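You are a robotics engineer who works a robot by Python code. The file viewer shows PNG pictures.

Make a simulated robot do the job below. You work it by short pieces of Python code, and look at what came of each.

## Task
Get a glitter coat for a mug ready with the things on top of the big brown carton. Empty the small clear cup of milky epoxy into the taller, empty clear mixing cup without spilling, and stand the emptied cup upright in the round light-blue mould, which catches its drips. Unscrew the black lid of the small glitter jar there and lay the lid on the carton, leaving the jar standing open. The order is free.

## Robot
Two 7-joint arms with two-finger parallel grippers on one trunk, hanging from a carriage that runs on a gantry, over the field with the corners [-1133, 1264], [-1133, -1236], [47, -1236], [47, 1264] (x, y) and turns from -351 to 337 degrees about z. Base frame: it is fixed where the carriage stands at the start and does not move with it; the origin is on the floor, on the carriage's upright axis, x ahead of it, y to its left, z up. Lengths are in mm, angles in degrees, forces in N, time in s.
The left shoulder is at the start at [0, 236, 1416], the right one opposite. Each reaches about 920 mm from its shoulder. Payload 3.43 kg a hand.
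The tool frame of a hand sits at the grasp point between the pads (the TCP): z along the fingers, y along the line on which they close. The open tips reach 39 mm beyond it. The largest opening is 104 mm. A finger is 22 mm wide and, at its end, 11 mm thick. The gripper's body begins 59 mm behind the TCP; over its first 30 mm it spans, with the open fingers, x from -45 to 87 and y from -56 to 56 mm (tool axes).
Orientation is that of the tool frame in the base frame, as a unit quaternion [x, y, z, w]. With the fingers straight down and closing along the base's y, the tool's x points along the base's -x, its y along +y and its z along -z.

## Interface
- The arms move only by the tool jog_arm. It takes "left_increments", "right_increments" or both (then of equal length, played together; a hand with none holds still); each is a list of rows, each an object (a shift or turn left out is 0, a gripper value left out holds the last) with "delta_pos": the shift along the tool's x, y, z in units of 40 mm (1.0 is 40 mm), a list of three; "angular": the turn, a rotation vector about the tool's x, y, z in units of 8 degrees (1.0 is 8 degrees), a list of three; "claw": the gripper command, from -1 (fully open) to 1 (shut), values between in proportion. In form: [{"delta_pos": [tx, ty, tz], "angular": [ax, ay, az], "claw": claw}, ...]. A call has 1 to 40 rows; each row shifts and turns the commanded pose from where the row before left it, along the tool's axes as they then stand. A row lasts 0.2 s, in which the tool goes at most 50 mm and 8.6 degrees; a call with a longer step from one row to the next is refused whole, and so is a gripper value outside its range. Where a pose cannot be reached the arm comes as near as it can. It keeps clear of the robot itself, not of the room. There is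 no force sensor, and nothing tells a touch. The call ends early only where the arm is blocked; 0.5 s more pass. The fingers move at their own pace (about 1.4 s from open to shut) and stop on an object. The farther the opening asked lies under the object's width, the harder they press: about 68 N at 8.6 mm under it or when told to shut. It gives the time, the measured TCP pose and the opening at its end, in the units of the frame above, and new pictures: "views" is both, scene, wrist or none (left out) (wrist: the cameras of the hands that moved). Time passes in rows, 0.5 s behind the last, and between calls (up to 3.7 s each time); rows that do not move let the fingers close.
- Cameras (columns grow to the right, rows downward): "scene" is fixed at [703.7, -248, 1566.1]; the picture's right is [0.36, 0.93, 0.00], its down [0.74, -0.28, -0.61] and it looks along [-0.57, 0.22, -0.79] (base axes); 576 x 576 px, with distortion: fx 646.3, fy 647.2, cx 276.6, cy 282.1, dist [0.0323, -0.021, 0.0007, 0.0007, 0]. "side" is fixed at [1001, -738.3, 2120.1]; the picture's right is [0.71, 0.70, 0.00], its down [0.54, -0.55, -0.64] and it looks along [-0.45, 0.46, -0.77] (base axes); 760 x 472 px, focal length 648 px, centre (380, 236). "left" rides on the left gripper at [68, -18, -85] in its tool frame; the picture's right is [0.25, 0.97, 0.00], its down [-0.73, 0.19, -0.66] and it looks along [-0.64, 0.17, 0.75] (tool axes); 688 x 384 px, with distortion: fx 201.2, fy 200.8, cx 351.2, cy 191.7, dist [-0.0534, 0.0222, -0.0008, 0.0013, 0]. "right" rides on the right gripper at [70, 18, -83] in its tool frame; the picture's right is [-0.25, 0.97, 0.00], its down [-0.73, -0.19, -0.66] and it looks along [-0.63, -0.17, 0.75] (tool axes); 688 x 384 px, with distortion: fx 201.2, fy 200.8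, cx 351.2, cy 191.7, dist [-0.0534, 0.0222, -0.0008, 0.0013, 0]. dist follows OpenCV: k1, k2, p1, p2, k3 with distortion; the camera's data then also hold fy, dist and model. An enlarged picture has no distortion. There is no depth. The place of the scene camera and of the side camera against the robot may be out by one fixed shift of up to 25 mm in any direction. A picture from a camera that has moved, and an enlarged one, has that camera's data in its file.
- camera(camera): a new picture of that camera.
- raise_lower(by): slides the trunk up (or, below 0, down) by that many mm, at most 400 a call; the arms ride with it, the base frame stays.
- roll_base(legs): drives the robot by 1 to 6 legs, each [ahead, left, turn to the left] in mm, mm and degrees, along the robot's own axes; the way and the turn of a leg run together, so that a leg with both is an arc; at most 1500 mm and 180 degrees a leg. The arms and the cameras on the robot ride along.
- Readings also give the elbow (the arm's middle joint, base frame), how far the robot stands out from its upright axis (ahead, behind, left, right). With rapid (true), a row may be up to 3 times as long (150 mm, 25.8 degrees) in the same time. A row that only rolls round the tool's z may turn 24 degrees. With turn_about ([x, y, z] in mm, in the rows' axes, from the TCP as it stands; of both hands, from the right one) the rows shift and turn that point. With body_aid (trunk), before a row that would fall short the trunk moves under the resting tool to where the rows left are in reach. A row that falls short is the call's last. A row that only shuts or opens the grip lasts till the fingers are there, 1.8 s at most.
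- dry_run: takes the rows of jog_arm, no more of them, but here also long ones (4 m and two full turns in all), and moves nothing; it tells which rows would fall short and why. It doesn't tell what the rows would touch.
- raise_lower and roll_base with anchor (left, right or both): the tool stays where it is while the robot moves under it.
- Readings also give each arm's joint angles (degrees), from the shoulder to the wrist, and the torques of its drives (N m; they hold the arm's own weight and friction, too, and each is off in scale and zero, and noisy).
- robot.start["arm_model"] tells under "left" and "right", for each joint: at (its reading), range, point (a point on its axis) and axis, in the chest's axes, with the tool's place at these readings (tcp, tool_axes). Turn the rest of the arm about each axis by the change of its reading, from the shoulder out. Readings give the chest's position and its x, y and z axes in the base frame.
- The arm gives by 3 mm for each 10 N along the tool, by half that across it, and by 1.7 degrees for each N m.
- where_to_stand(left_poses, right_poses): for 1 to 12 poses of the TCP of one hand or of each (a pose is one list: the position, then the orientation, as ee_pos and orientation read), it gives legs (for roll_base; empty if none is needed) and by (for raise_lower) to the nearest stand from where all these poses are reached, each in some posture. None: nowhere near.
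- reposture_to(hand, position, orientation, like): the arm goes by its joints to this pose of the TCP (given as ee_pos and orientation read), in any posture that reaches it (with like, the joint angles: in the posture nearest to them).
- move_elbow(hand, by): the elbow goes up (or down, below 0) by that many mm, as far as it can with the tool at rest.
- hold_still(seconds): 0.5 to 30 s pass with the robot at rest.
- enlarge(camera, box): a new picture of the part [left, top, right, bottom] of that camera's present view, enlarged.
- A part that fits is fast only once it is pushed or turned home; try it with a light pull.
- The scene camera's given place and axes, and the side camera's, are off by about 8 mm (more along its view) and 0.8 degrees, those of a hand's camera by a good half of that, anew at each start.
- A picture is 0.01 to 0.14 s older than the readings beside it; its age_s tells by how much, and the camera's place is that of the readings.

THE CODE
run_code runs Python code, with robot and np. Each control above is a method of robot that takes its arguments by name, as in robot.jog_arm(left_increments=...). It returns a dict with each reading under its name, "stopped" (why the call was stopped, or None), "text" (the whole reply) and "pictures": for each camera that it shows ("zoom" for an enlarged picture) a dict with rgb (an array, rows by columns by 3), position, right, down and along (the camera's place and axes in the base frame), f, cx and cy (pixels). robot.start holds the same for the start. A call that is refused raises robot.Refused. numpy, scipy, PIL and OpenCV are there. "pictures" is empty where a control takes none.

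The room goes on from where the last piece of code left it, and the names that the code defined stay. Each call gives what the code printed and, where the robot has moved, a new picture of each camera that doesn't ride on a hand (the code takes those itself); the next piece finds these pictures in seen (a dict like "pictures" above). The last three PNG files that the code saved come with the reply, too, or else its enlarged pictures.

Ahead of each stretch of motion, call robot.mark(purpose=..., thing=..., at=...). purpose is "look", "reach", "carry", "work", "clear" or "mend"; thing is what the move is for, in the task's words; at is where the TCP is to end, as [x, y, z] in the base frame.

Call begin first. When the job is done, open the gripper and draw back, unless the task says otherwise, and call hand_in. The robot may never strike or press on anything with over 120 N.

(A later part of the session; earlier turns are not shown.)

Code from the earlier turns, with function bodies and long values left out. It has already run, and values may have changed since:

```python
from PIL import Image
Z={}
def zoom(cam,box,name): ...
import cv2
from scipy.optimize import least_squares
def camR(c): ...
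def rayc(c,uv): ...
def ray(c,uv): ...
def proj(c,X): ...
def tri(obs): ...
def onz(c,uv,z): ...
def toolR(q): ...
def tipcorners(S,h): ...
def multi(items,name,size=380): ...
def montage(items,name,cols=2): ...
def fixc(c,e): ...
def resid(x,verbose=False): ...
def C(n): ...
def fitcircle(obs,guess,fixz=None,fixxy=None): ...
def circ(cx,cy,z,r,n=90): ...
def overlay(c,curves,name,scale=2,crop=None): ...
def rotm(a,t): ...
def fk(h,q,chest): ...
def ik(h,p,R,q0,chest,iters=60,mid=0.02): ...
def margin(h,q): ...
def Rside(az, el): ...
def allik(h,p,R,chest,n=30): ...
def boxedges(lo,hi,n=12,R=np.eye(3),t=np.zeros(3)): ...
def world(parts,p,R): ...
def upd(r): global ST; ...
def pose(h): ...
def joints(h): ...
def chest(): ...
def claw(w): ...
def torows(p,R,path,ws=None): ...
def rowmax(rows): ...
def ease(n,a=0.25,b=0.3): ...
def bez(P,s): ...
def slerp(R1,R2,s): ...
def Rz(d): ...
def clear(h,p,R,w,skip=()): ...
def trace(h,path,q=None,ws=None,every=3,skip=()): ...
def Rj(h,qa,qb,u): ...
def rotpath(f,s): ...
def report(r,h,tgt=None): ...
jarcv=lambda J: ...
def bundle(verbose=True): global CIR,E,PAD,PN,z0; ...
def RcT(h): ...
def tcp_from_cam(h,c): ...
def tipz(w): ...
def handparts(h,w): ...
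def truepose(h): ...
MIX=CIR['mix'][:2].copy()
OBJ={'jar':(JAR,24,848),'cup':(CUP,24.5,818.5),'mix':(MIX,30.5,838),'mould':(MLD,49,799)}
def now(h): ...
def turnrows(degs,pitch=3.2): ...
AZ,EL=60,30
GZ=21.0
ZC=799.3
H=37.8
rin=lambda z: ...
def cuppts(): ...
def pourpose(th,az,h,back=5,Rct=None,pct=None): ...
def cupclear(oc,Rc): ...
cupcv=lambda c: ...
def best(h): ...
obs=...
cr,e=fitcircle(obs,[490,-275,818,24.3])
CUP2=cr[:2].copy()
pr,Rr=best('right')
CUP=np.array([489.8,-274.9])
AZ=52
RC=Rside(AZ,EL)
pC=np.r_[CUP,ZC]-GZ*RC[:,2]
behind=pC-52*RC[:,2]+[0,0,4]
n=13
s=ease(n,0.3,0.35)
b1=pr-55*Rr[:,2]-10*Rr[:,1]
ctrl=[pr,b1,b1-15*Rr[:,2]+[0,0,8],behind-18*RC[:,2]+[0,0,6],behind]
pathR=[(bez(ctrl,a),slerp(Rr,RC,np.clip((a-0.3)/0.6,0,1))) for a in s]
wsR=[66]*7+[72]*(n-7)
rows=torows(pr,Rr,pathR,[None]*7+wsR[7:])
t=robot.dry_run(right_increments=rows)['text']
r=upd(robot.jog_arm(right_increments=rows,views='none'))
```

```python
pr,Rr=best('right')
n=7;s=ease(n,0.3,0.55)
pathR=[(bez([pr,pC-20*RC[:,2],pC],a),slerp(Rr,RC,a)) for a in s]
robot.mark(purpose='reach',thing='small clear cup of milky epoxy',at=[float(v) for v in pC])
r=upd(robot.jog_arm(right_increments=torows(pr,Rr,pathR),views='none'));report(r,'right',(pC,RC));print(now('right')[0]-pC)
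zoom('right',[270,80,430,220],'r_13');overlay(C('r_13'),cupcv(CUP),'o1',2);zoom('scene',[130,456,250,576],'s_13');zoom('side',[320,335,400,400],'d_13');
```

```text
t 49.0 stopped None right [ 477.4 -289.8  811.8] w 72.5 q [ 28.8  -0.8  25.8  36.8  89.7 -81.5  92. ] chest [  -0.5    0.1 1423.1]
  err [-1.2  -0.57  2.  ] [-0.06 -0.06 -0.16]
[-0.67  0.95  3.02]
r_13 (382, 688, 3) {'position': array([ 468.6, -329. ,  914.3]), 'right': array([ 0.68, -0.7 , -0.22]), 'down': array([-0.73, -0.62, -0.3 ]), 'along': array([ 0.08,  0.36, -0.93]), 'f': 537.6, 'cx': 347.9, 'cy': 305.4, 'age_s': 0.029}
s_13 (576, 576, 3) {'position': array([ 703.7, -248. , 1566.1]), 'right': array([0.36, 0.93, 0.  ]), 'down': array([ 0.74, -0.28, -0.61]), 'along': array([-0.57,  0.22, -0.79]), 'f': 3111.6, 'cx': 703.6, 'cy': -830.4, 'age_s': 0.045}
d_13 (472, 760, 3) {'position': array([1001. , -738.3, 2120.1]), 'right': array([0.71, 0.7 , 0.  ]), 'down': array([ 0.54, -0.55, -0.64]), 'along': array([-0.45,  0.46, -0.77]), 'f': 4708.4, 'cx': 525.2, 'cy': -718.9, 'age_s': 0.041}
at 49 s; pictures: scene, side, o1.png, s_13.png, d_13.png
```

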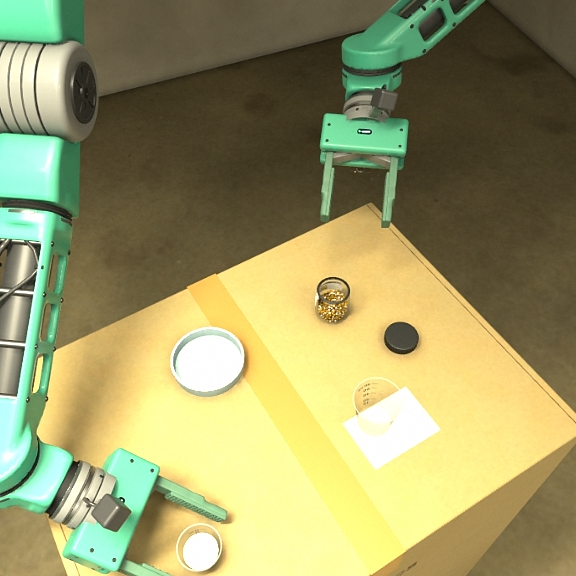

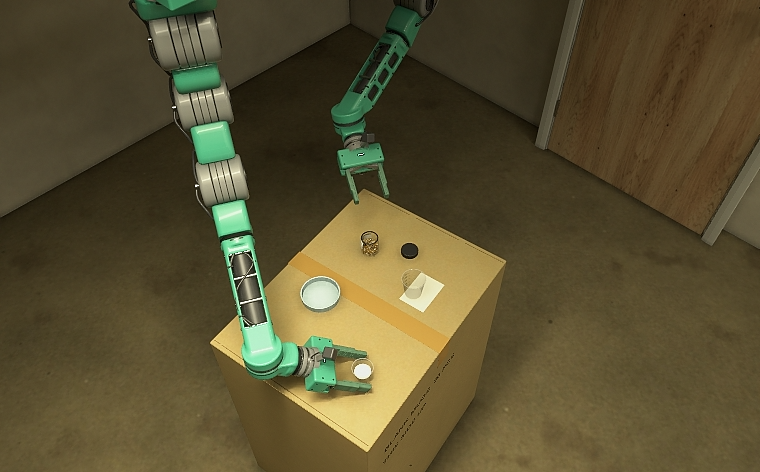

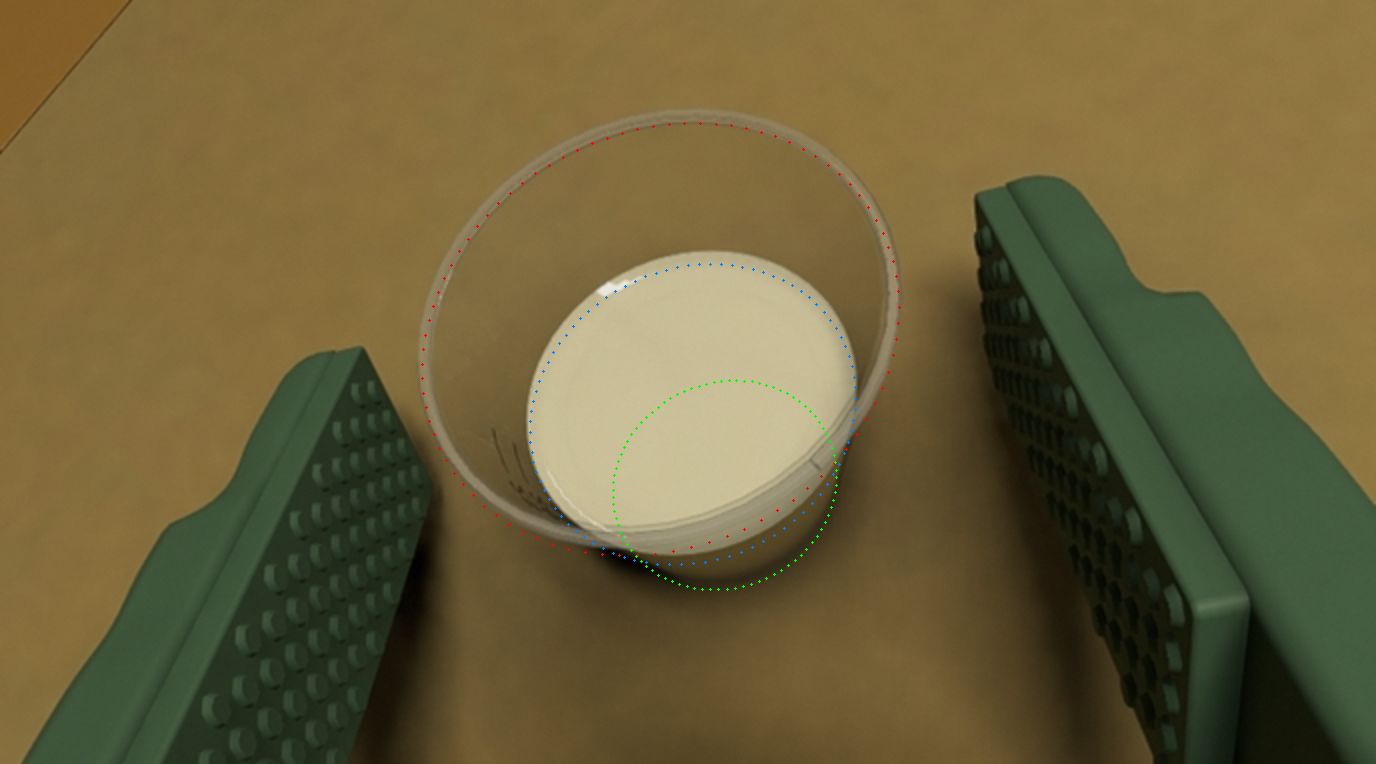

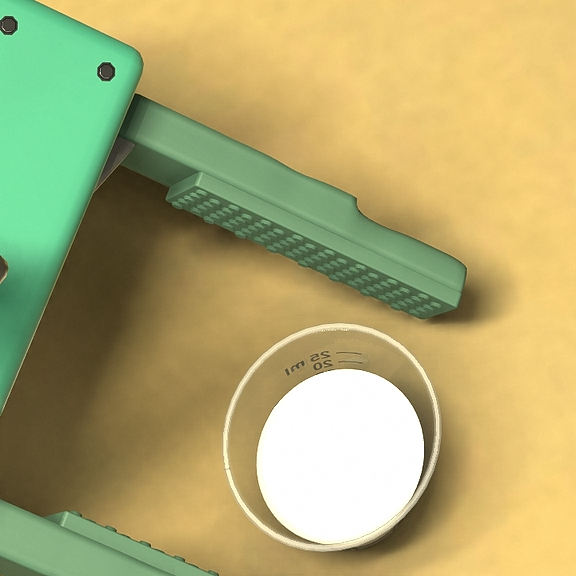

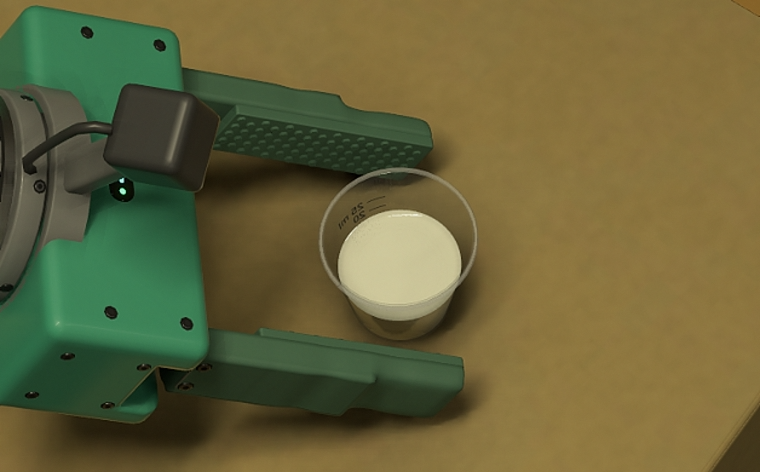

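```python
def cup_in_tool(n,rim,r=24.4):
    c=C(n);p,R=tcp_from_cam('right',Z[n])
    def f(v):return [np.hypot(*(onz(c,uv,v[2])[:2]-v[:2]))-r for uv in rim]
    s=least_squares(f,[*CUP,818]);return s.x,np.abs(s.fun).max(),p,R
v,e,p,R=cup_in_tool('r_13',[(209.5,180),(347,54),(450,145),(320,274),(250,97),(420,85),(235,243),(400,237)])
fwc=np.array([np.cos(np.radians(AZ)),np.sin(np.radians(AZ)),0]);sdc=np.cross([0,0,1],fwc)
print(v,e,'rim rel TCP fwd,left,up',(v-p)@fwc,(v-p)@sdc,(v-p)[2],'planned',(np.r_[CUP,817.8]-pC)@fwc,817.8-pC[2])
```

```text
[ 490.45 -273.99  818.02] 0.5681018269800546 rim rel TCP fwd,left,up 19.450914344497825 -1.198919679429351 5.706177813525983 planned 18.18653347947323 8.0
at 49 s; pictures: none, as the robot has not moved
```

```python
pr,Rr=best('right')
d=1.3*fwc-1.1*sdc+np.array([0,0,-2.5])
rows=torows(pr,Rr,[(pr+d*a,Rr) for a in(0.5,1,1,1)],[62,53,47,42.4])+[{},{}]
r=upd(robot.jog_arm(right_increments=rows,views='none'));report(r,'right',(pC,RC));print(now('right')[0]-pC)
zoom('right',[270,80,430,220],'r_14');zoom('scene',[130,456,250,576],'s_14');zoom('side',[320,335,400,400],'d_14');
```

```text
t 51.1 stopped None right [ 479.  -290.5  807.6] w 42.8 q [ 28.7   0.7  24.8  35.6  89.8 -81.   91. ] chest [  -0.5    0.1 1423.1]
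  err [ 0.4  -1.27 -2.2 ] [-0.06 -0.06 -0.16]
[ 2.34 -1.12 -2.82]
r_14 (382, 688, 3) {'position': array([ 471.5, -331.2,  908.4]), 'right': array([ 0.68, -0.7 , -0.22]), 'down': array([-0.73, -0.62, -0.3 ]), 'along': array([ 0.08,  0.37, -0.93]), 'f': 537.6, 'cx': 347.9, 'cy': 305.4, 'age_s': 0.035}
s_14 (576, 576, 3) {'position': array([ 703.7, -248. , 1566.1]), 'right': array([0.36, 0.93, 0.  ]), 'down': array([ 0.74, -0.28, -0.61]), 'along': array([-0.57,  0.22, -0.79]), 'f': 3111.6, 'cx': 703.6, 'cy': -830.4, 'age_s': 0.084}
d_14 (472, 760, 3) {'position': array([1001. , -738.3, 2120.1]), 'right': array([0.71, 0.7 , 0.  ]), 'down': array([ 0.54, -0.55, -0.64]), 'along': array([-0.45,  0.46, -0.77]), 'f': 4708.4, 'cx': 525.2, 'cy': -718.9, 'age_s': 0.08}
at 51 s; pictures: scene, side, r_14.png, s_14.png, d_14.png
```

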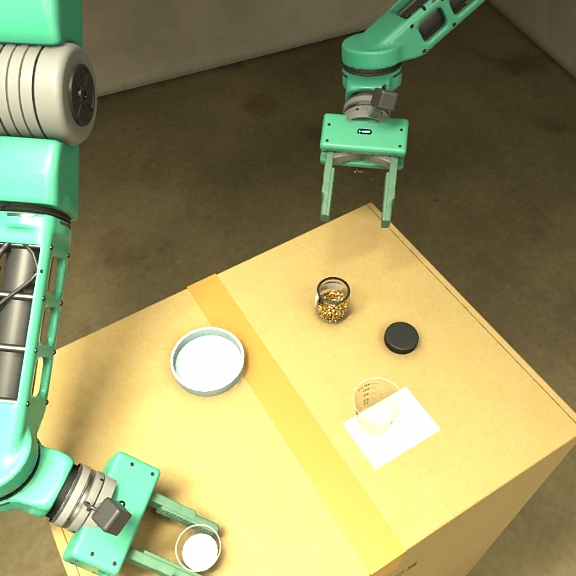

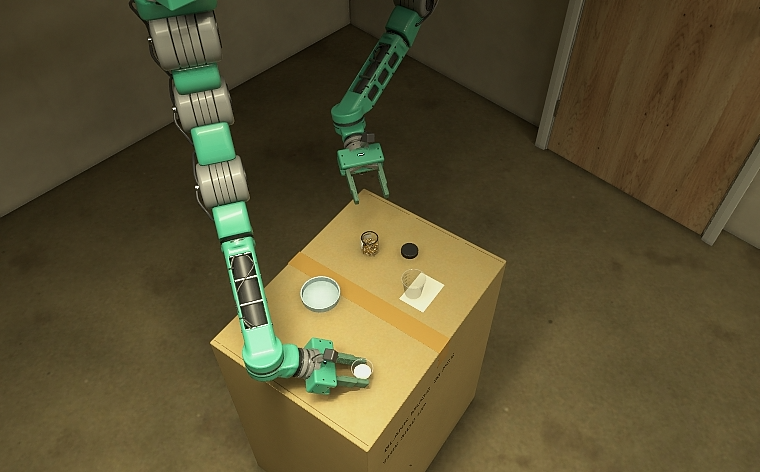

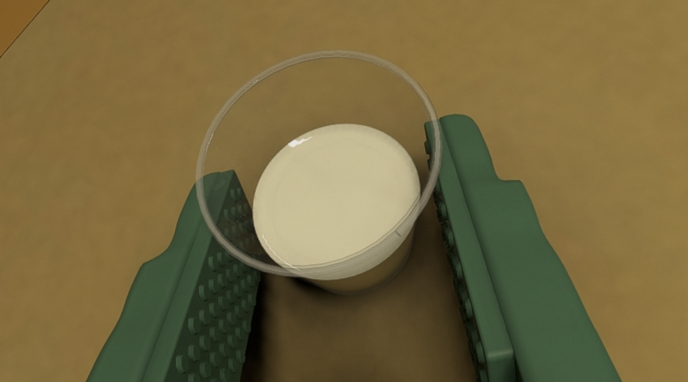

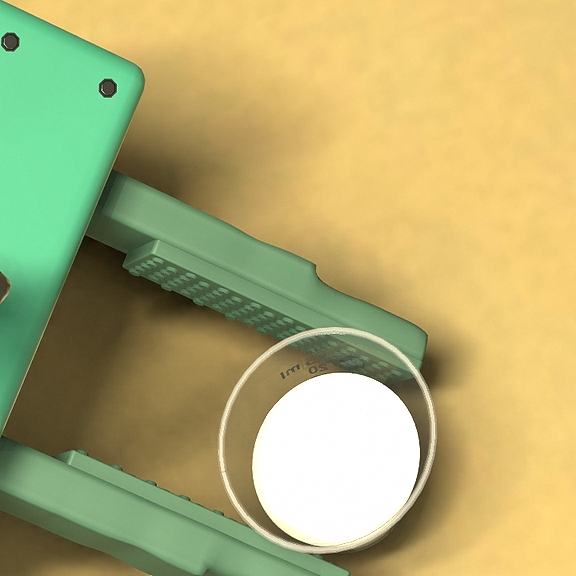

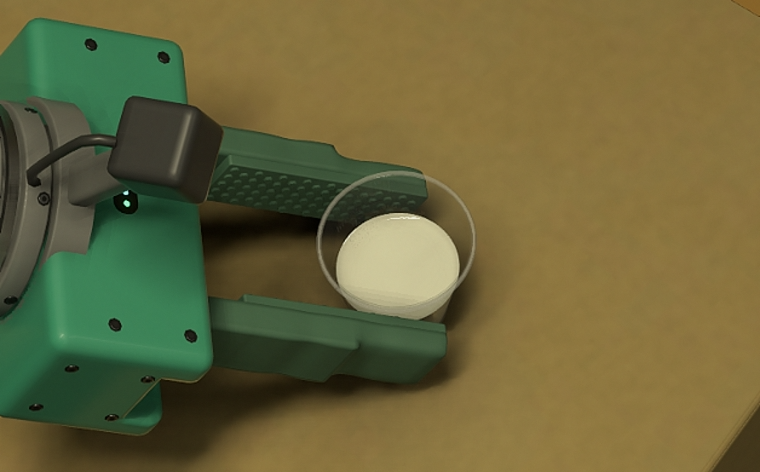

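```python
def rim_edges(n,guess,win=7):
    # refine rim's outer edge by fitting hand-picked points only
    return guess
rim14=[(196,175),(341,50),(442,145),(305,279),(238,93),(412,78),(222,245),(392,240)]
v,e,p,R=cup_in_tool('r_14',rim14)
print(v,e,'rim rel TCP fwd,left,up',(v-p)@fwc,(v-p)@sdc,(v-p)[2])
overlay(C('r_14'),[circ(*v,24.4),circ(*v[:2],v[2]-37.8,15),circ(*v[:2],v[2]-17.3,19),world(handparts('right',42.8),p,R)['f1'],world(handparts('right',42.8),p,R)['f2']],'o1',2)
fw_,up_=(v-p)@fwc,(v-p)[2]
dd=np.linspace(-8,15,47);ze=-(fw_-dd)*np.tan(np.radians(30))+11/np.cos(np.radians(30))-up_
rr=23.7+0.232*ze;print('edge under rim at axis',ze[16],'half width',np.sqrt(rr**2-dd**2)[ze<0].max())
```

```text
[ 491.27 -276.8   816.01] 0.5983958066598802 rim rel TCP fwd,left,up 17.516134224646716 0.06677027576687733 9.53173878123016
edge under rim at axis -6.942977668819793 half width 22.290087559346503
at 51 s; pictures: o1.png
```

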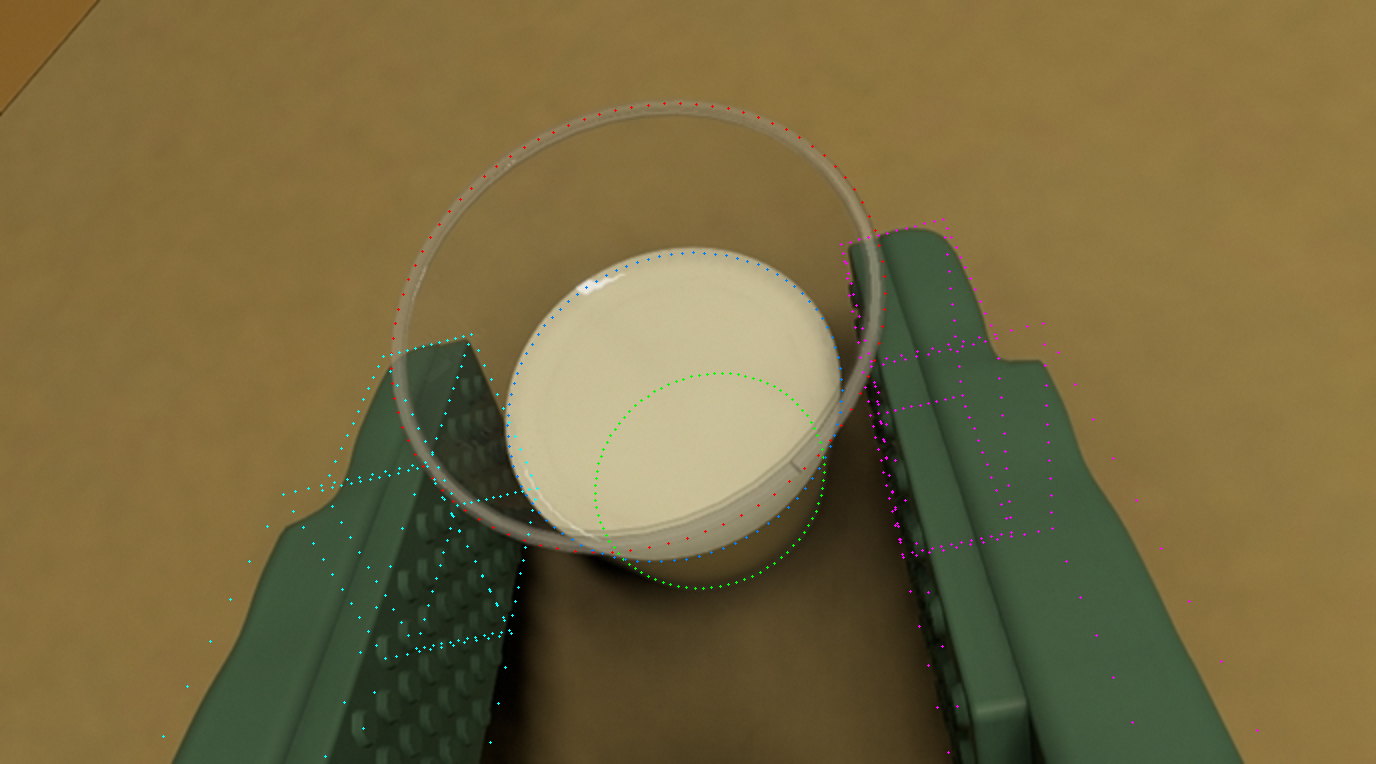

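```python
def padyz(n,uv,xt=10.65):
    c=C(n);p,R=tcp_from_cam('right',Z[n]);o,d=ray(c,uv);o=R.T@(o-p);d=R.T@d;return o+d*(xt-o[0])/d[0]
def crops(items,name,hw=24,k=10):
    ims=[]
    for n,uv in items:
        x,y=int(round(uv[0])),int(round(uv[1]));im=Z[n]['rgb'][y-hw:y+hw,x-hw:x+hw].astype(float)
        im=np.clip(im*2.0,0,255).astype(np.uint8);im=cv2.resize(im,None,fx=k,fy=k,interpolation=cv2.INTER_CUBIC);ims.append(im);print(n,'origin',x-hw,y-hw)
    Image.fromarray(np.vstack([np.hstack(ims[i:i+2]) for i in range(0,len(ims),2)])).save(name+'.png')
crops([('r_13',(181,173)),('r_13',(487,98)),('r_14',(233,169)),('r_14',(424,123))],'o1')
for n,a,b in[('r_13',(181.5,173),(487.5,98)),('r_14',(233.5,169),(424,123)),('r_cup9',(148.5,183.5),(510.5,94.5)),('r_10',(179,155.5),(485,80.5))]:
    A,B=padyz(n,a),padyz(n,b);print(n,A,B,B[1]-A[1])
```

```text
r_13 origin 157 149
r_13 origin 463 74
r_14 origin 209 145
r_14 origin 400 99
r_13 [ 10.65 -36.32  32.74] [10.65 36.62 32.49] 72.93860629817097
r_14 [ 10.65 -22.06  27.9 ] [10.65 22.11 27.68] 44.16946768039226
r_cup9 [ 10.65 -33.5   31.68] [10.65 33.71 31.65] 67.20346885460083
r_10 [ 10.65 -33.52  31.83] [10.65 33.73 31.67] 67.24990615076831
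at 51 s; pictures: o1.png
```

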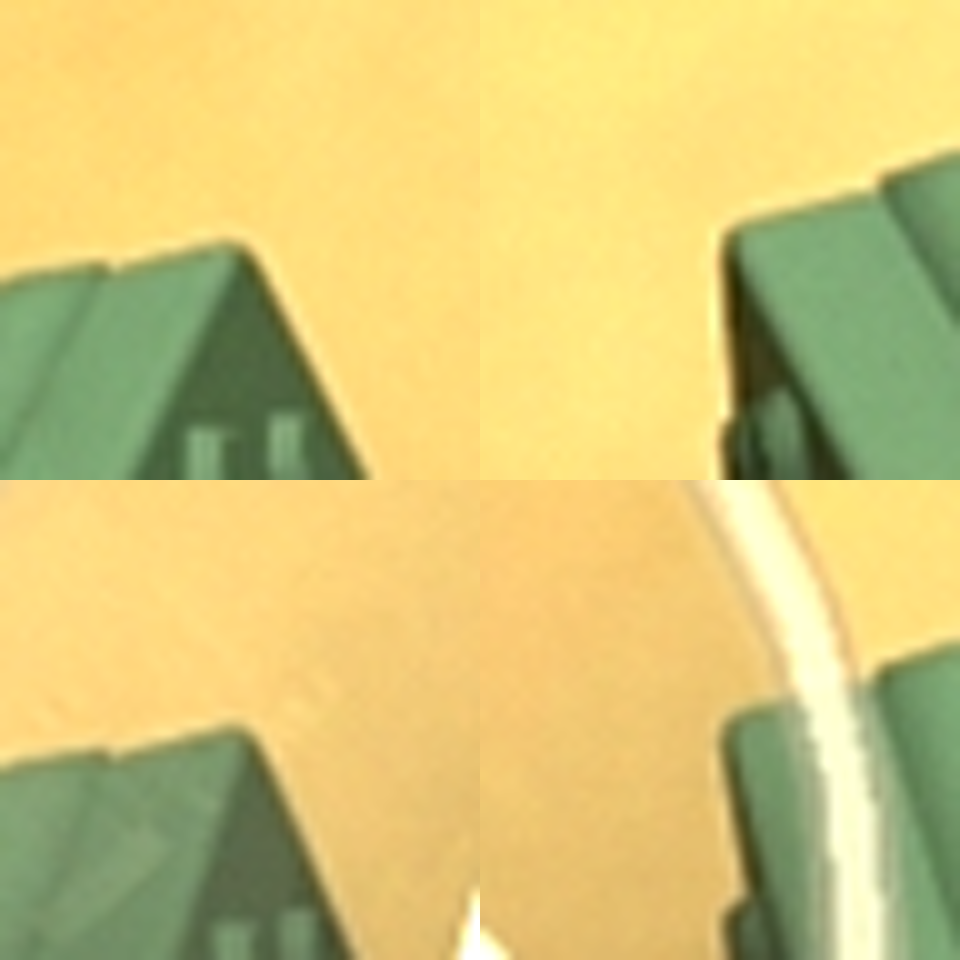

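```python
robot.mark(purpose='carry',thing='small clear cup of milky epoxy',at=[float(MIX[0]-5),float(MIX[1]-65),880.])
pr,Rr=best('right')
rows=[{'claw':claw(40.7)},{},{},{}]+torows(pr,Rr,[(pr+[0,0,z],Rr) for z in(2,7,14,20)])
r=upd(robot.jog_arm(right_increments=rows,views='none'));report(r,'right');print(now('right')[0]-pr)
zoom('right',[270,80,430,220],'r_15');zoom('side',[320,325,400,395],'d_15');
```

```text
t 53.5 stopped None right [ 479.9 -290.3  828. ] w 42.0 q [ 28.7  -3.8  28.8  39.5  89.2 -82.8  95.2] chest [  -0.4    0.1 1423. ]
[-0.05  1.09 21.14]
r_15 (382, 688, 3) {'position': array([ 470.6, -330.1,  929.9]), 'right': array([ 0.68, -0.7 , -0.22]), 'down': array([-0.73, -0.62, -0.3 ]), 'along': array([ 0.08,  0.36, -0.93]), 'f': 537.6, 'cx': 347.9, 'cy': 305.4, 'age_s': 0.041}
d_15 (472, 760, 3) {'position': array([1001. , -738.3, 2120.1]), 'right': array([0.71, 0.7 , 0.  ]), 'down': array([ 0.54, -0.55, -0.64]), 'along': array([-0.45,  0.46, -0.77]), 'f': 4372.1, 'cx': 514.9, 'cy': -600.1, 'age_s': 0.087}
at 54 s; pictures: scene, side, r_15.png, d_15.png
```

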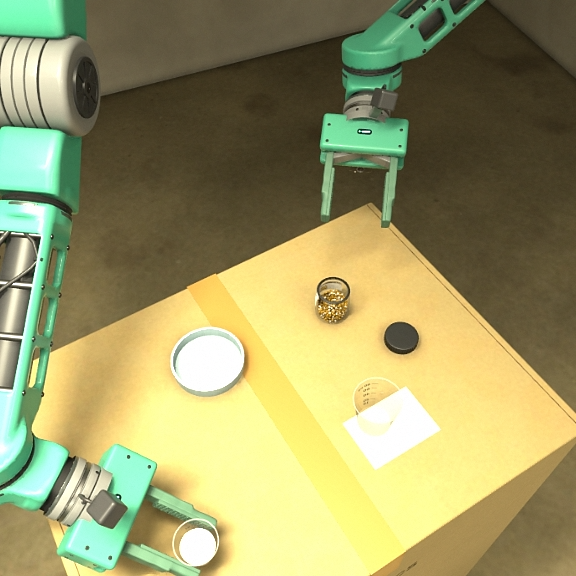

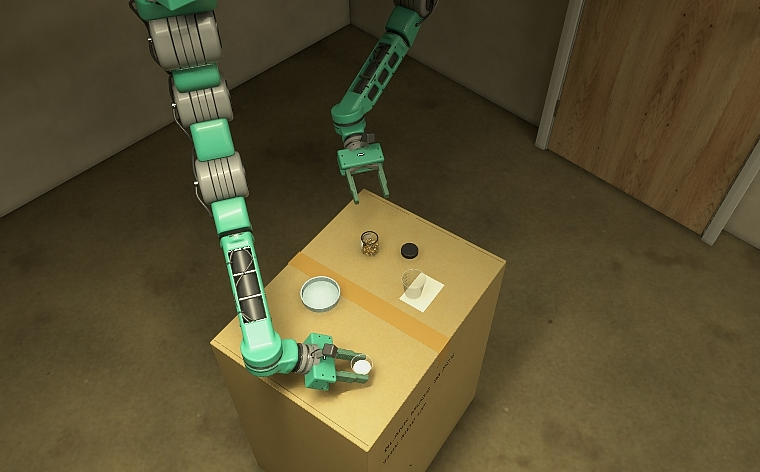

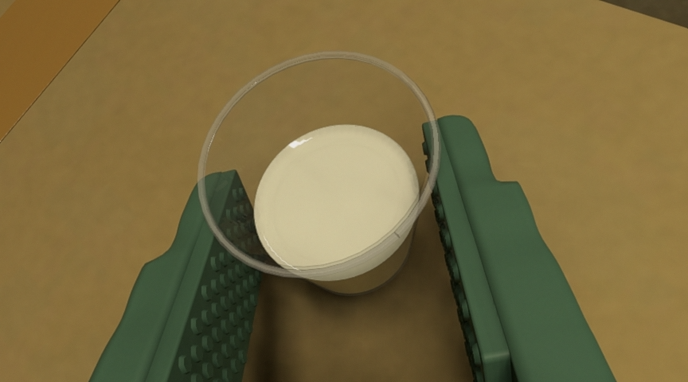

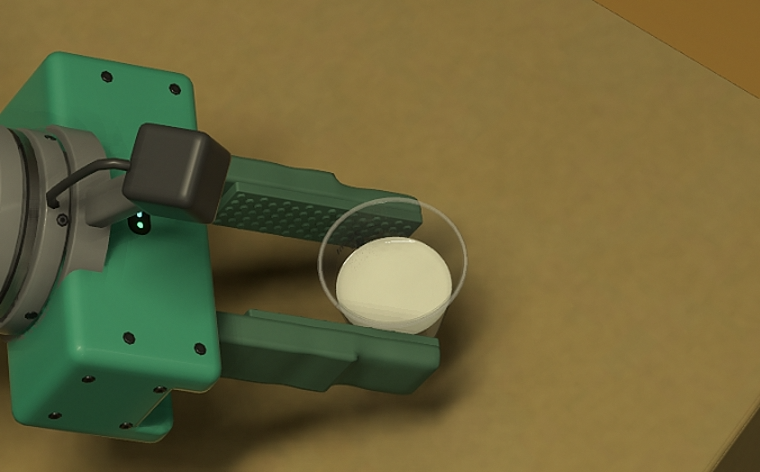

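```python
from scipy.interpolate import PchipInterpolator as PC
Rct=Rside(0,EL);pct=np.array([-17.5,0,28.8])
TH=[0,15,30,40,50,60,70,80,90,105,120,130]
fAZ=PC(TH,[58,61,64,64,62,60,58,56,54,52,50,50]);fH=PC(TH,[52,46,37,30,24,20,17,15,14,13,13,14]);fB=PC(TH,[30,16,9,7,6,6,6,5,4,3,2,2])
PP=lambda th:pourpose(th,float(fAZ(th)),float(fH(th)),float(fB(th)))
def cupof(p,R):
    Rc=R@Rct.T;return p-Rc@pct,Rc
pr,Rr=best('right')
p22,R22=PP(22)[:2];p0_,R0_=PP(0)[:2]
n=20;s=ease(n,0.3,0.45)
ths=np.r_[np.zeros(11),22*ease(9,0.35,0.35)]
pathR=[]
for a,th in zip(s,ths):
    p=bez([pr,pr+[-5,20,55],p22+[12,-90,12],p22],a)
    Rt=PP(th)[1];pathR.append((p,Rz((AZ-58)*(1-a))@Rt))
OBJ.pop('cup',None)
trace('right',pathR,ws=[42]*n,every=2);print([round(cupclear(*cupof(p,R))) for p,R in pathR])
rows=torows(pr,Rr,pathR);print(rowmax(rows))
full=pathR+[PP(t)[:2] for t in range(30,125,6)]
t=robot.dry_run(right_increments=torows(pr,Rr,full))['text'];print(t)
print([(t,round(cupclear(*PP(t)[2:4])),clear('right',*PP(t)[:2],42)['mix']) for t in range(20,126,10)])
```

```text
0 [ 480. -289.  829.] [ 29.  -3.  26.  42.  89. -83.  96.] err 0.0 0.0 {'top': 26, 'jar': 305, 'mix': 198, 'mould': 134, 'lid': 321}
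2 [ 479. -285.  838.] [ 28.  -4.  26.  46.  89. -84.  98.] err 0.0 0.0 {'top': 34, 'jar': 302, 'mix': 194, 'mould': 134, 'lid': 317}
4 [ 475. -273.  852.] [ 27.  -8.  29.  50.  89. -85. 102.] err 0.0 0.0 {'top': 49, 'jar': 292, 'mix': 181, 'mould': 131, 'lid': 307}
6 [ 466. -248.  869.] [ 25. -15.  32.  55.  88. -85. 105.] err 0.0 0.0 {'top': 66, 'jar': 268, 'mix': 157, 'mould': 124, 'lid': 285}
8 [ 454. -215.  881.] [ 21. -21.  35.  61.  87. -83. 107.] err 0.0 0.0 {'top': 78, 'jar': 237, 'mix': 125, 'mould': 116, 'lid': 254}
10 [ 442. -175.  888.] [ 15. -25.  35.  67.  85. -79. 109.] err 0.0 0.0 {'top': 84, 'jar': 203, 'mix': 90, 'mould': 111, 'lid': 216}
12 [ 431. -137.  890.] [  9. -27.  31.  73.  81. -75. 111.] err 0.0 0.0 {'top': 85, 'jar': 171, 'mix': 57, 'mould': 110, 'lid': 182}
14 [ 425. -108.  889.] [  3. -26.  28.  79.  73. -74. 115.] err 0.0 0.0 {'top': 81, 'jar': 151, 'mix': 35, 'mould': 115, 'lid': 156}
16 [421. -88. 887.] [ -2. -24.  26.  82.  65. -75. 117.] err 0.0 0.0 {'top': 76, 'jar': 139, 'mix': 23, 'mould': 122, 'lid': 139}
18 [420. -79. 886.] [ -5. -23.  26.  82.  61. -77. 117.] err 0.0 0.0 {'top': 72, 'jar': 133, 'mix': 18, 'mould': 125, 'lid': 131}
19 [420. -78. 886.] [ -5. -23.  26.  82.  60. -77. 117.] err 0.0 0.0 {'top': 72, 'jar': 133, 'mix': 18, 'mould': 125, 'lid': 130}
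[207, 205, 203, 198, 191, 181, 168, 153, 136, 117, 97, 78, 61, 46, 34, 25, 19, 14, 12, 11]
(np.float64(21.418649044099695), np.float64(4.785983453707031))
every row is in reach
[(20, 12, 18), (30, 10, 16), (40, 11, 13), (50, 11, 11), (60, 12, 10), (70, 14, 9), (80, 16, 10), (90, 19, 11), (100, 23, 12), (110, 23, 15), (120, 23, 17)]
at 54 s; pictures: scene, side
```

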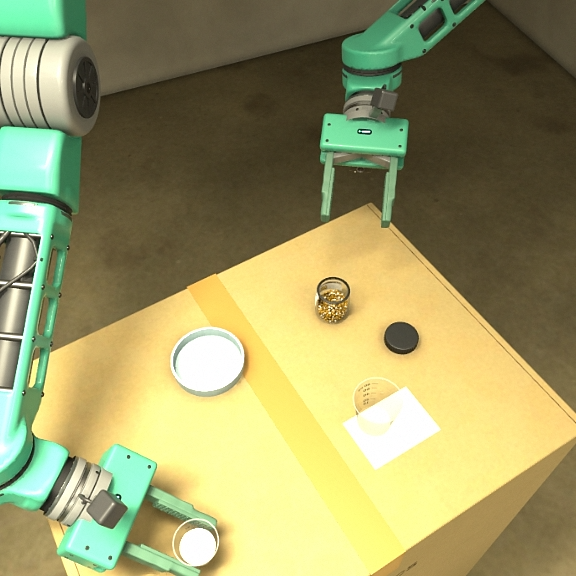

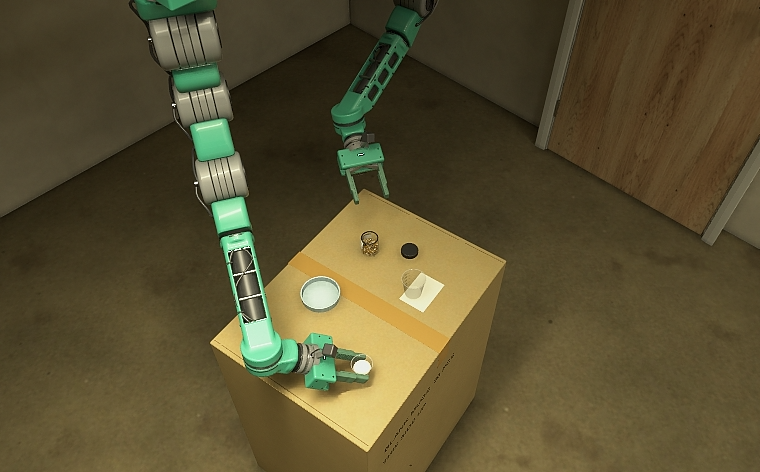

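```python
robot.mark(purpose='carry',thing='small clear cup of milky epoxy',at=[float(v) for v in p22])
r=upd(robot.jog_arm(right_increments=rows,views='none'));report(r,'right',(p22,R22));print(now('right')[0]-p22)
def pourview(tag):
    p,R=best('right');oc,Rc=cupof(p,R)
    rim=circ(0,0,H,24.4)@Rc.T+oc;base=circ(0,0,0,15)@Rc.T+oc;lip=rim[rim[:,2].argmin()]
    print('tilt',np.degrees(np.arccos(Rc[2,2])).round(1),'lip-mix',lip-np.r_[MIX,837.3])
    cv=[rim,base,circ(*MIX,837.3,30.2),np.array([np.r_[lip[:2],z] for z in np.linspace(783,lip[2],20)])]
    zoom('left',[280,45,410,135],'l_'+tag);zoom('right',[250,50,450,220],'r_'+tag);zoom('scene',[300,330,440,470],'s_'+tag)
    for k,n in enumerate(['l_'+tag,'r_'+tag,'s_'+tag]):overlay(C(n),cv,'o%d'%k,2 if k<2 else 1)
pourview('16')
```

```text
t 57.9 stopped None right [419.5 -77.9 883.8] w 42.0 q [ -5.1 -32.9  47.4  66.7  59.9 -73.4 113.4] chest [  -0.5    0.1 1423.1]
  err [-0.14 -0.37 -1.95] [-0.12 -0.06  0.06]
[-0.66  0.78  0.92]
tilt 22.1 lip-mix [  2.91 -11.06  41.39]
l_16 (382, 688, 3) {'position': array([ 146.5,   96.2, 1026.5]), 'right': array([-0.42, -0.87,  0.24]), 'down': array([-0.82,  0.26, -0.5 ]), 'along': array([ 0.38, -0.41, -0.83]), 'f': 819.8, 'cx': 370.9, 'cy': 614.6, 'age_s': 0.034}
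r_16 (382, 688, 3) {'position': array([415.9, -77.8, 996.2]), 'right': array([ 0.9 , -0.44,  0.02]), 'down': array([-0.44, -0.9 , -0.01]), 'along': array([ 0.02,  0.  , -1.  ]), 'f': 439.7, 'cx': 347.5, 'cy': 319.1, 'age_s': 0.036}
s_16 (576, 576, 3) {'position': array([ 703.7, -248. , 1566.1]), 'right': array([0.36, 0.93, 0.  ]), 'down': array([ 0.74, -0.28, -0.61]), 'along': array([-0.57,  0.22, -0.79]), 'f': 2665.8, 'cx': -96.0, 'cy': -196.1, 'age_s': 0.052}
at 58 s; pictures: scene, side, o0.png, o1.png, o2.png
```

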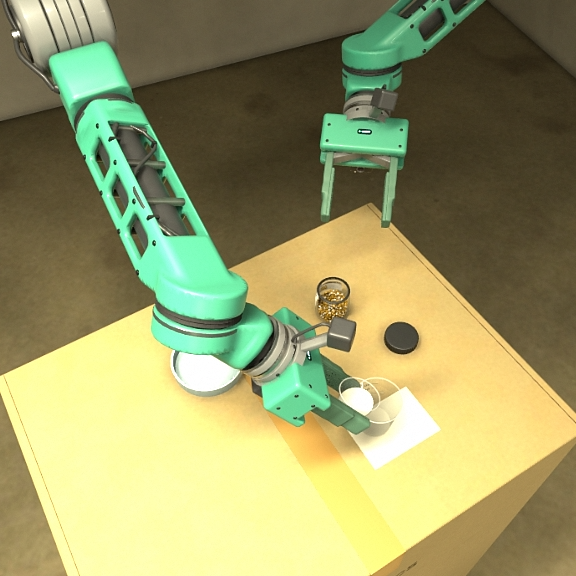

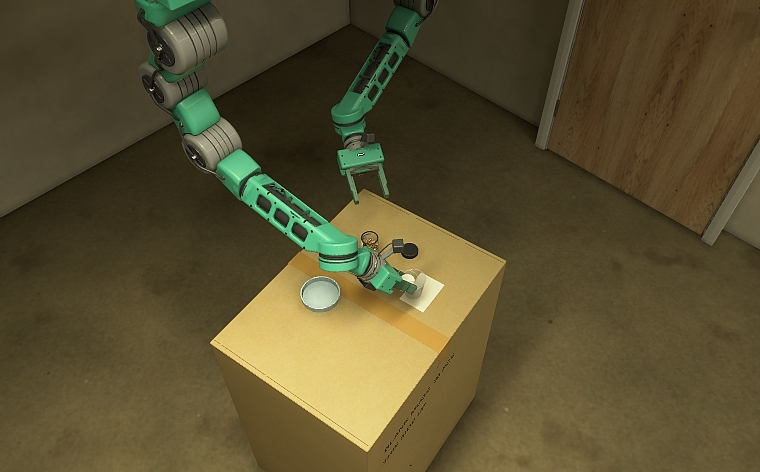

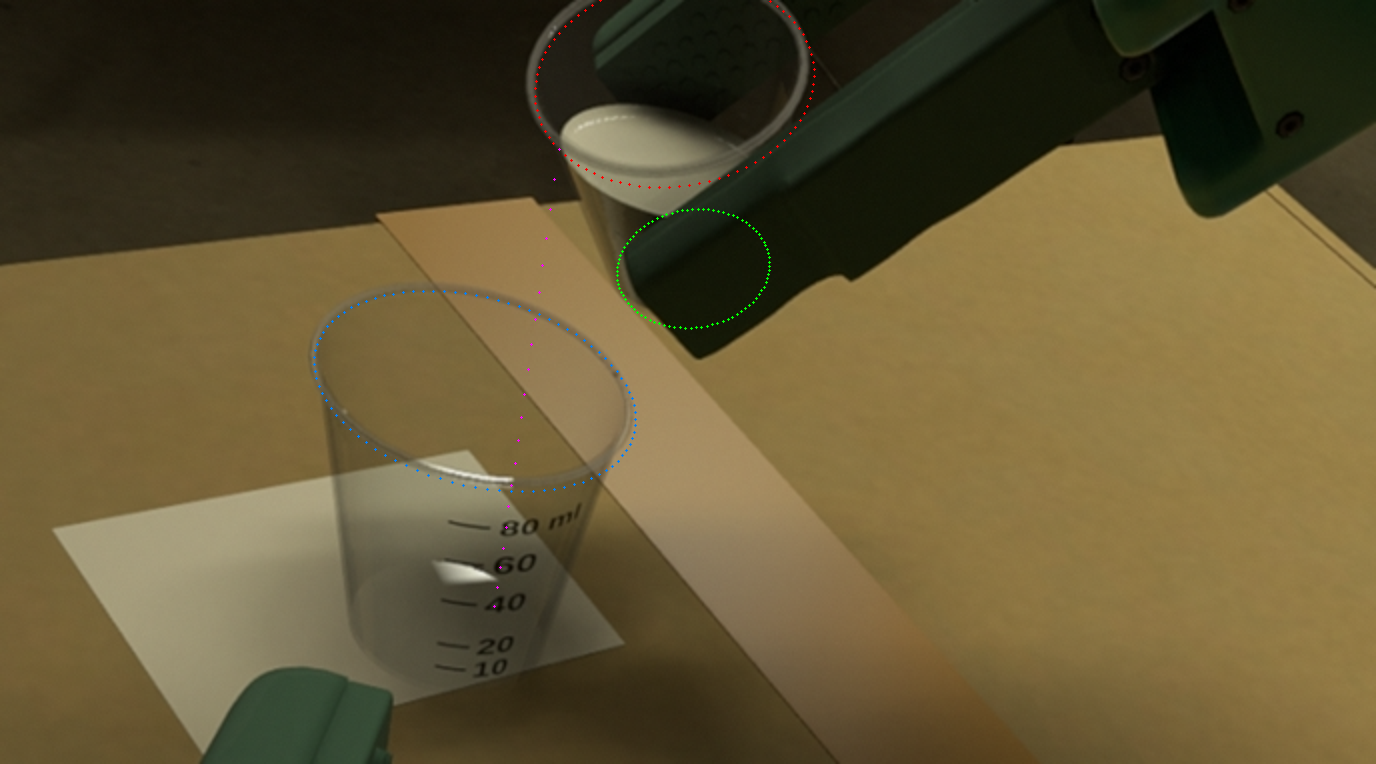

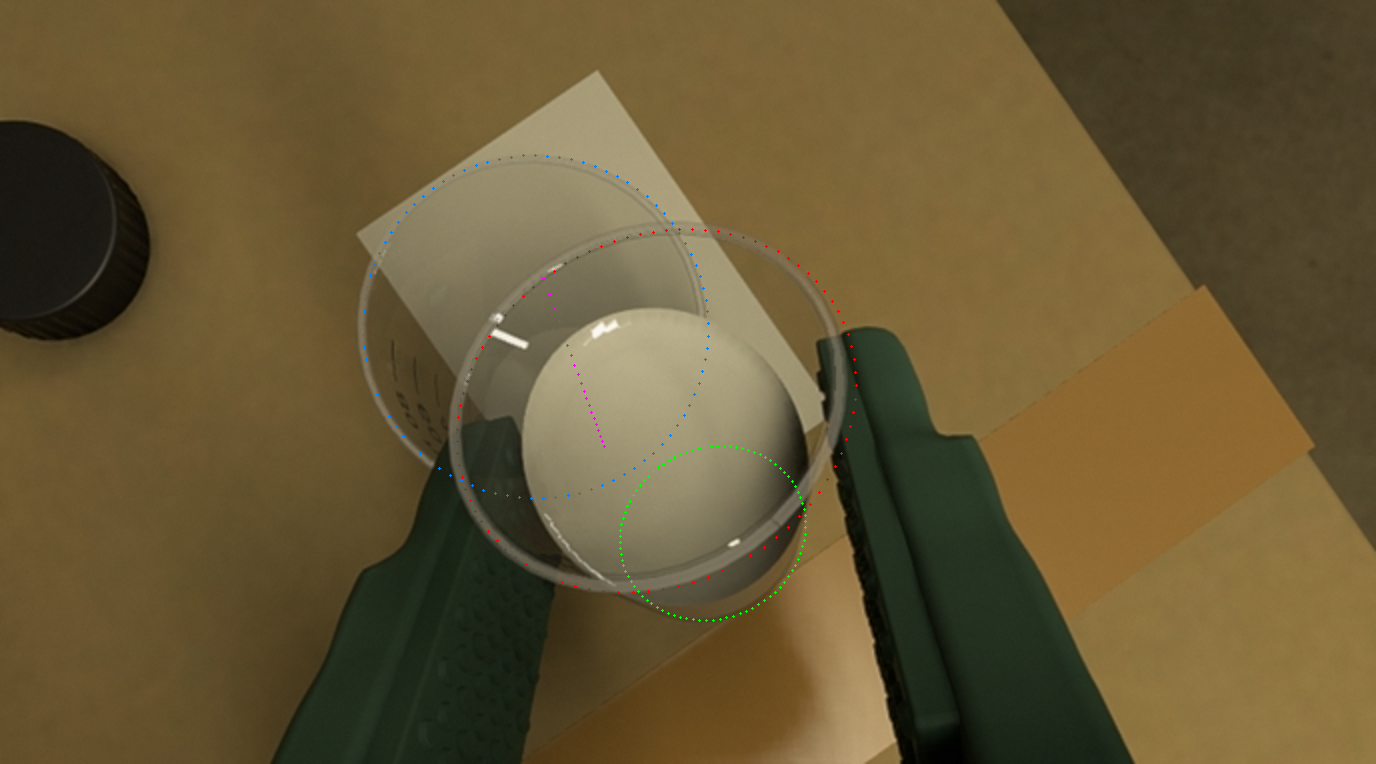

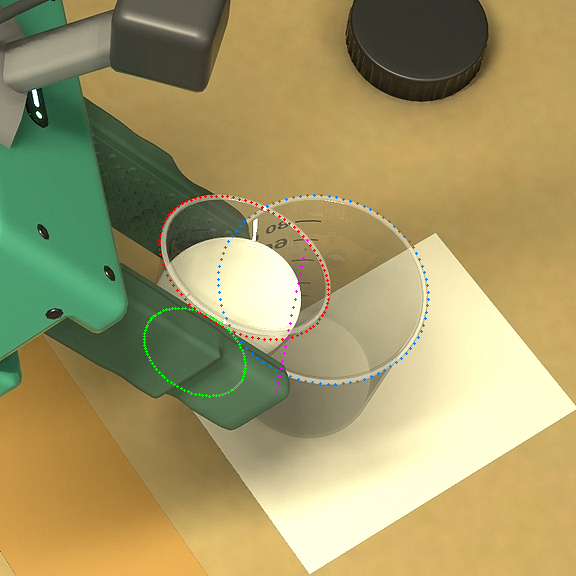

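```python
fB=PC(TH,[30,16,8,4,3,3,3,3,3,3,2,2]);fH=PC(TH,[52,46,38,32,26,21,18,16,14,13,13,14])
steps=[1.5,3,3.5,3.5,3]+[2.0]*21+[2.5,3,3.5]+[4]*6+[3.5,3,2,1]
ths=22+np.cumsum(steps);print(len(ths),ths[-1])
pathR=[PP(t)[:2] for t in ths]
print(min(cupclear(*PP(t)[2:4]) for t in ths),min(clear('right',*PP(t)[:2],42)['mix'] for t in ths))
pr,Rr=best('right')
rows=torows(pr,Rr,pathR);print(rowmax(rows))
t=robot.dry_run(right_increments=rows)['text'];print(t)
if t.startswith('every row is in reach'):
    robot.mark(purpose='work',thing='small clear cup of milky epoxy, poured into the mixing cup',at=[float(v) for v in pathR[-1][0]])
    r=upd(robot.jog_arm(right_increments=rows,views='none'));report(r,'right',pathR[-1])
    zoom('left',[280,45,410,135],'l_17');zoom('right',[250,50,450,220],'r_17');zoom('scene',[310,330,450,470],'s_17')
```

```text
39 121.0
10.18680766750246 10
(np.float64(3.5420973047850497), np.float64(5.160121014852295))
every row is in reach
t 66.1 stopped None right [409.6 -37.7 889.1] w 42.0 q [ -9.3 -29.   21.1  81.1  86.3 -45.1 -49.3] chest [  -0.5    0.1 1423.1]
  err [-0.34 -0.53  0.59] [0.14 0.08 0.1 ]
l_17 (382, 688, 3) {'position': array([ 146.5,   96.1, 1026.5]), 'right': array([-0.42, -0.87,  0.24]), 'down': array([-0.82,  0.26, -0.5 ]), 'along': array([ 0.38, -0.41, -0.83]), 'f': 819.8, 'cx': 370.9, 'cy': 614.6, 'age_s': 0.043}
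r_17 (382, 688, 3) {'position': array([309.2, -81.9, 871.4]), 'right': array([-0.4 ,  0.67,  0.62]), 'down': array([ 0.14, -0.63,  0.77]), 'along': array([0.91, 0.39, 0.16]), 'f': 439.7, 'cx': 347.5, 'cy': 319.1, 'age_s': 0.023}
s_17 (576, 576, 3) {'position': array([ 703.7, -248. , 1566.1]), 'right': array([0.36, 0.93, 0.  ]), 'down': array([ 0.74, -0.28, -0.61]), 'along': array([-0.57,  0.22, -0.79]), 'f': 2665.8, 'cx': -137.3, 'cy': -196.1, 'age_s': 0.05}
at 67 s; pictures: scene, side, l_17.png, r_17.png, s_17.png
```

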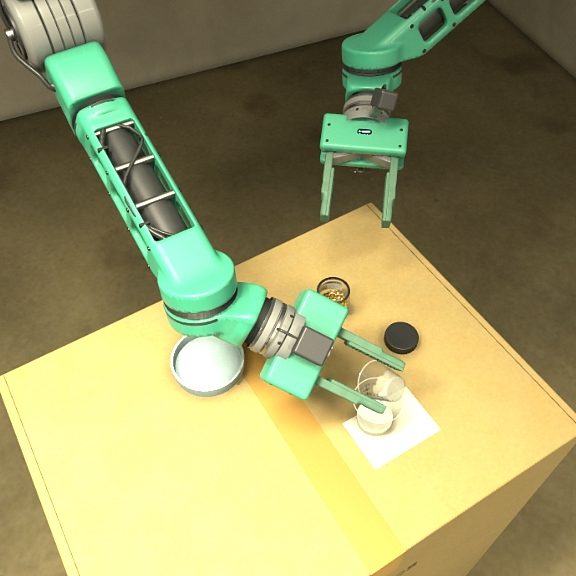

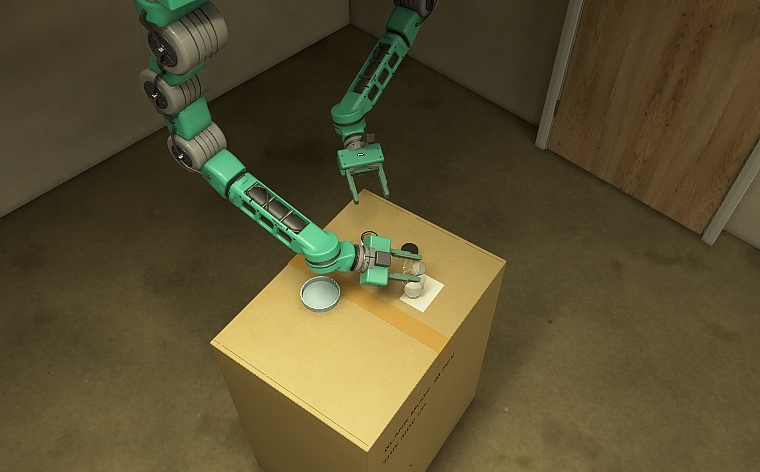

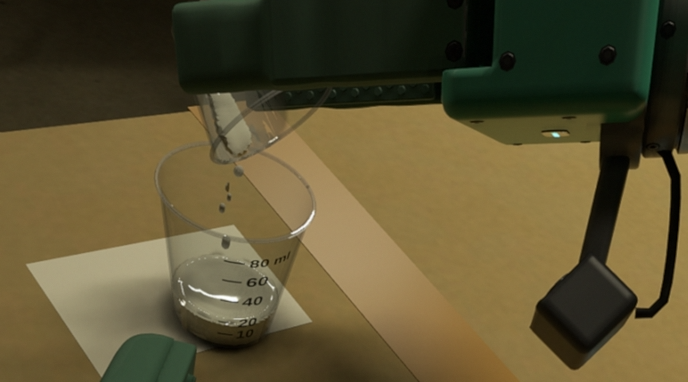

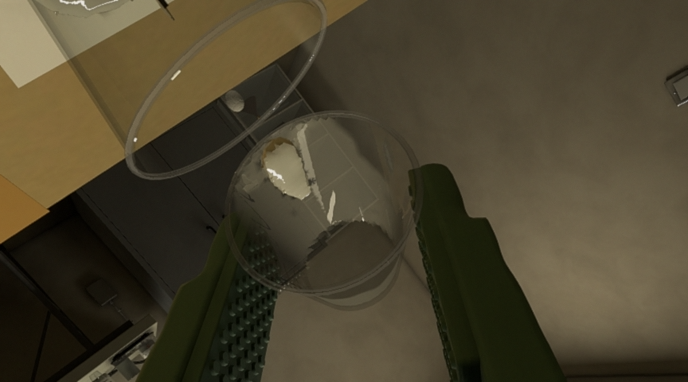

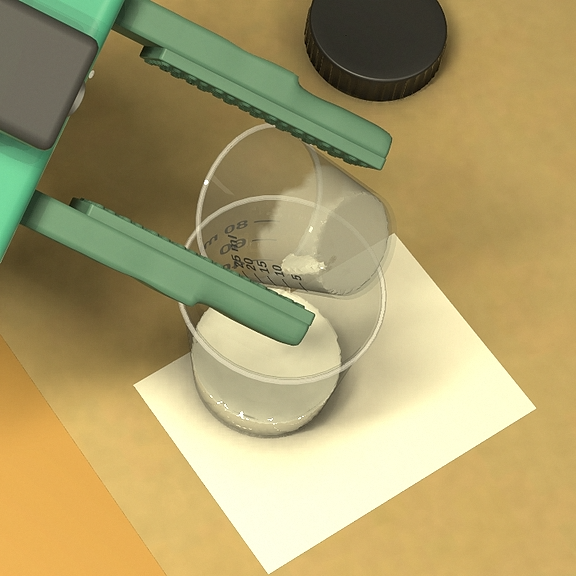

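```python
r=upd(robot.hold_still(seconds=3));report(r,'right')
zoom('left',[300,55,390,130],'l_18');zoom('right',[290,70,400,200],'r_18');zoom('scene',[335,350,431,446],'s_18');
```

```text
t 71.8 stopped None right [409.6 -37.7 889.3] w 42.0 q [ -9.3 -29.   21.1  81.2  86.3 -45.1 -49.2] chest [  -0.5    0.1 1423.1]
l_18 (382, 688, 3) {'position': array([ 146.5,   96.1, 1026.5]), 'right': array([-0.42, -0.87,  0.24]), 'down': array([-0.82,  0.26, -0.5 ]), 'along': array([ 0.38, -0.41, -0.83]), 'f': 986.5, 'cx': 375.8, 'cy': 686.6, 'age_s': 0.034}
r_18 (382, 688, 3) {'position': array([309.2, -81.9, 871.4]), 'right': array([-0.4 ,  0.67,  0.62]), 'down': array([ 0.14, -0.63,  0.77]), 'along': array([0.91, 0.39, 0.16]), 'f': 578.6, 'cx': 362.6, 'cy': 357.8, 'age_s': 0.036}
s_18 (576, 576, 3) {'position': array([ 703.7, -248. , 1566.1]), 'right': array([0.36, 0.93, 0.  ]), 'down': array([ 0.74, -0.28, -0.61]), 'along': array([-0.57,  0.22, -0.79]), 'f': 3886.2, 'cx': -350.0, 'cy': -405.9, 'age_s': 0.086}
at 72 s; pictures: scene, side, l_18.png, r_18.png, s_18.png
```

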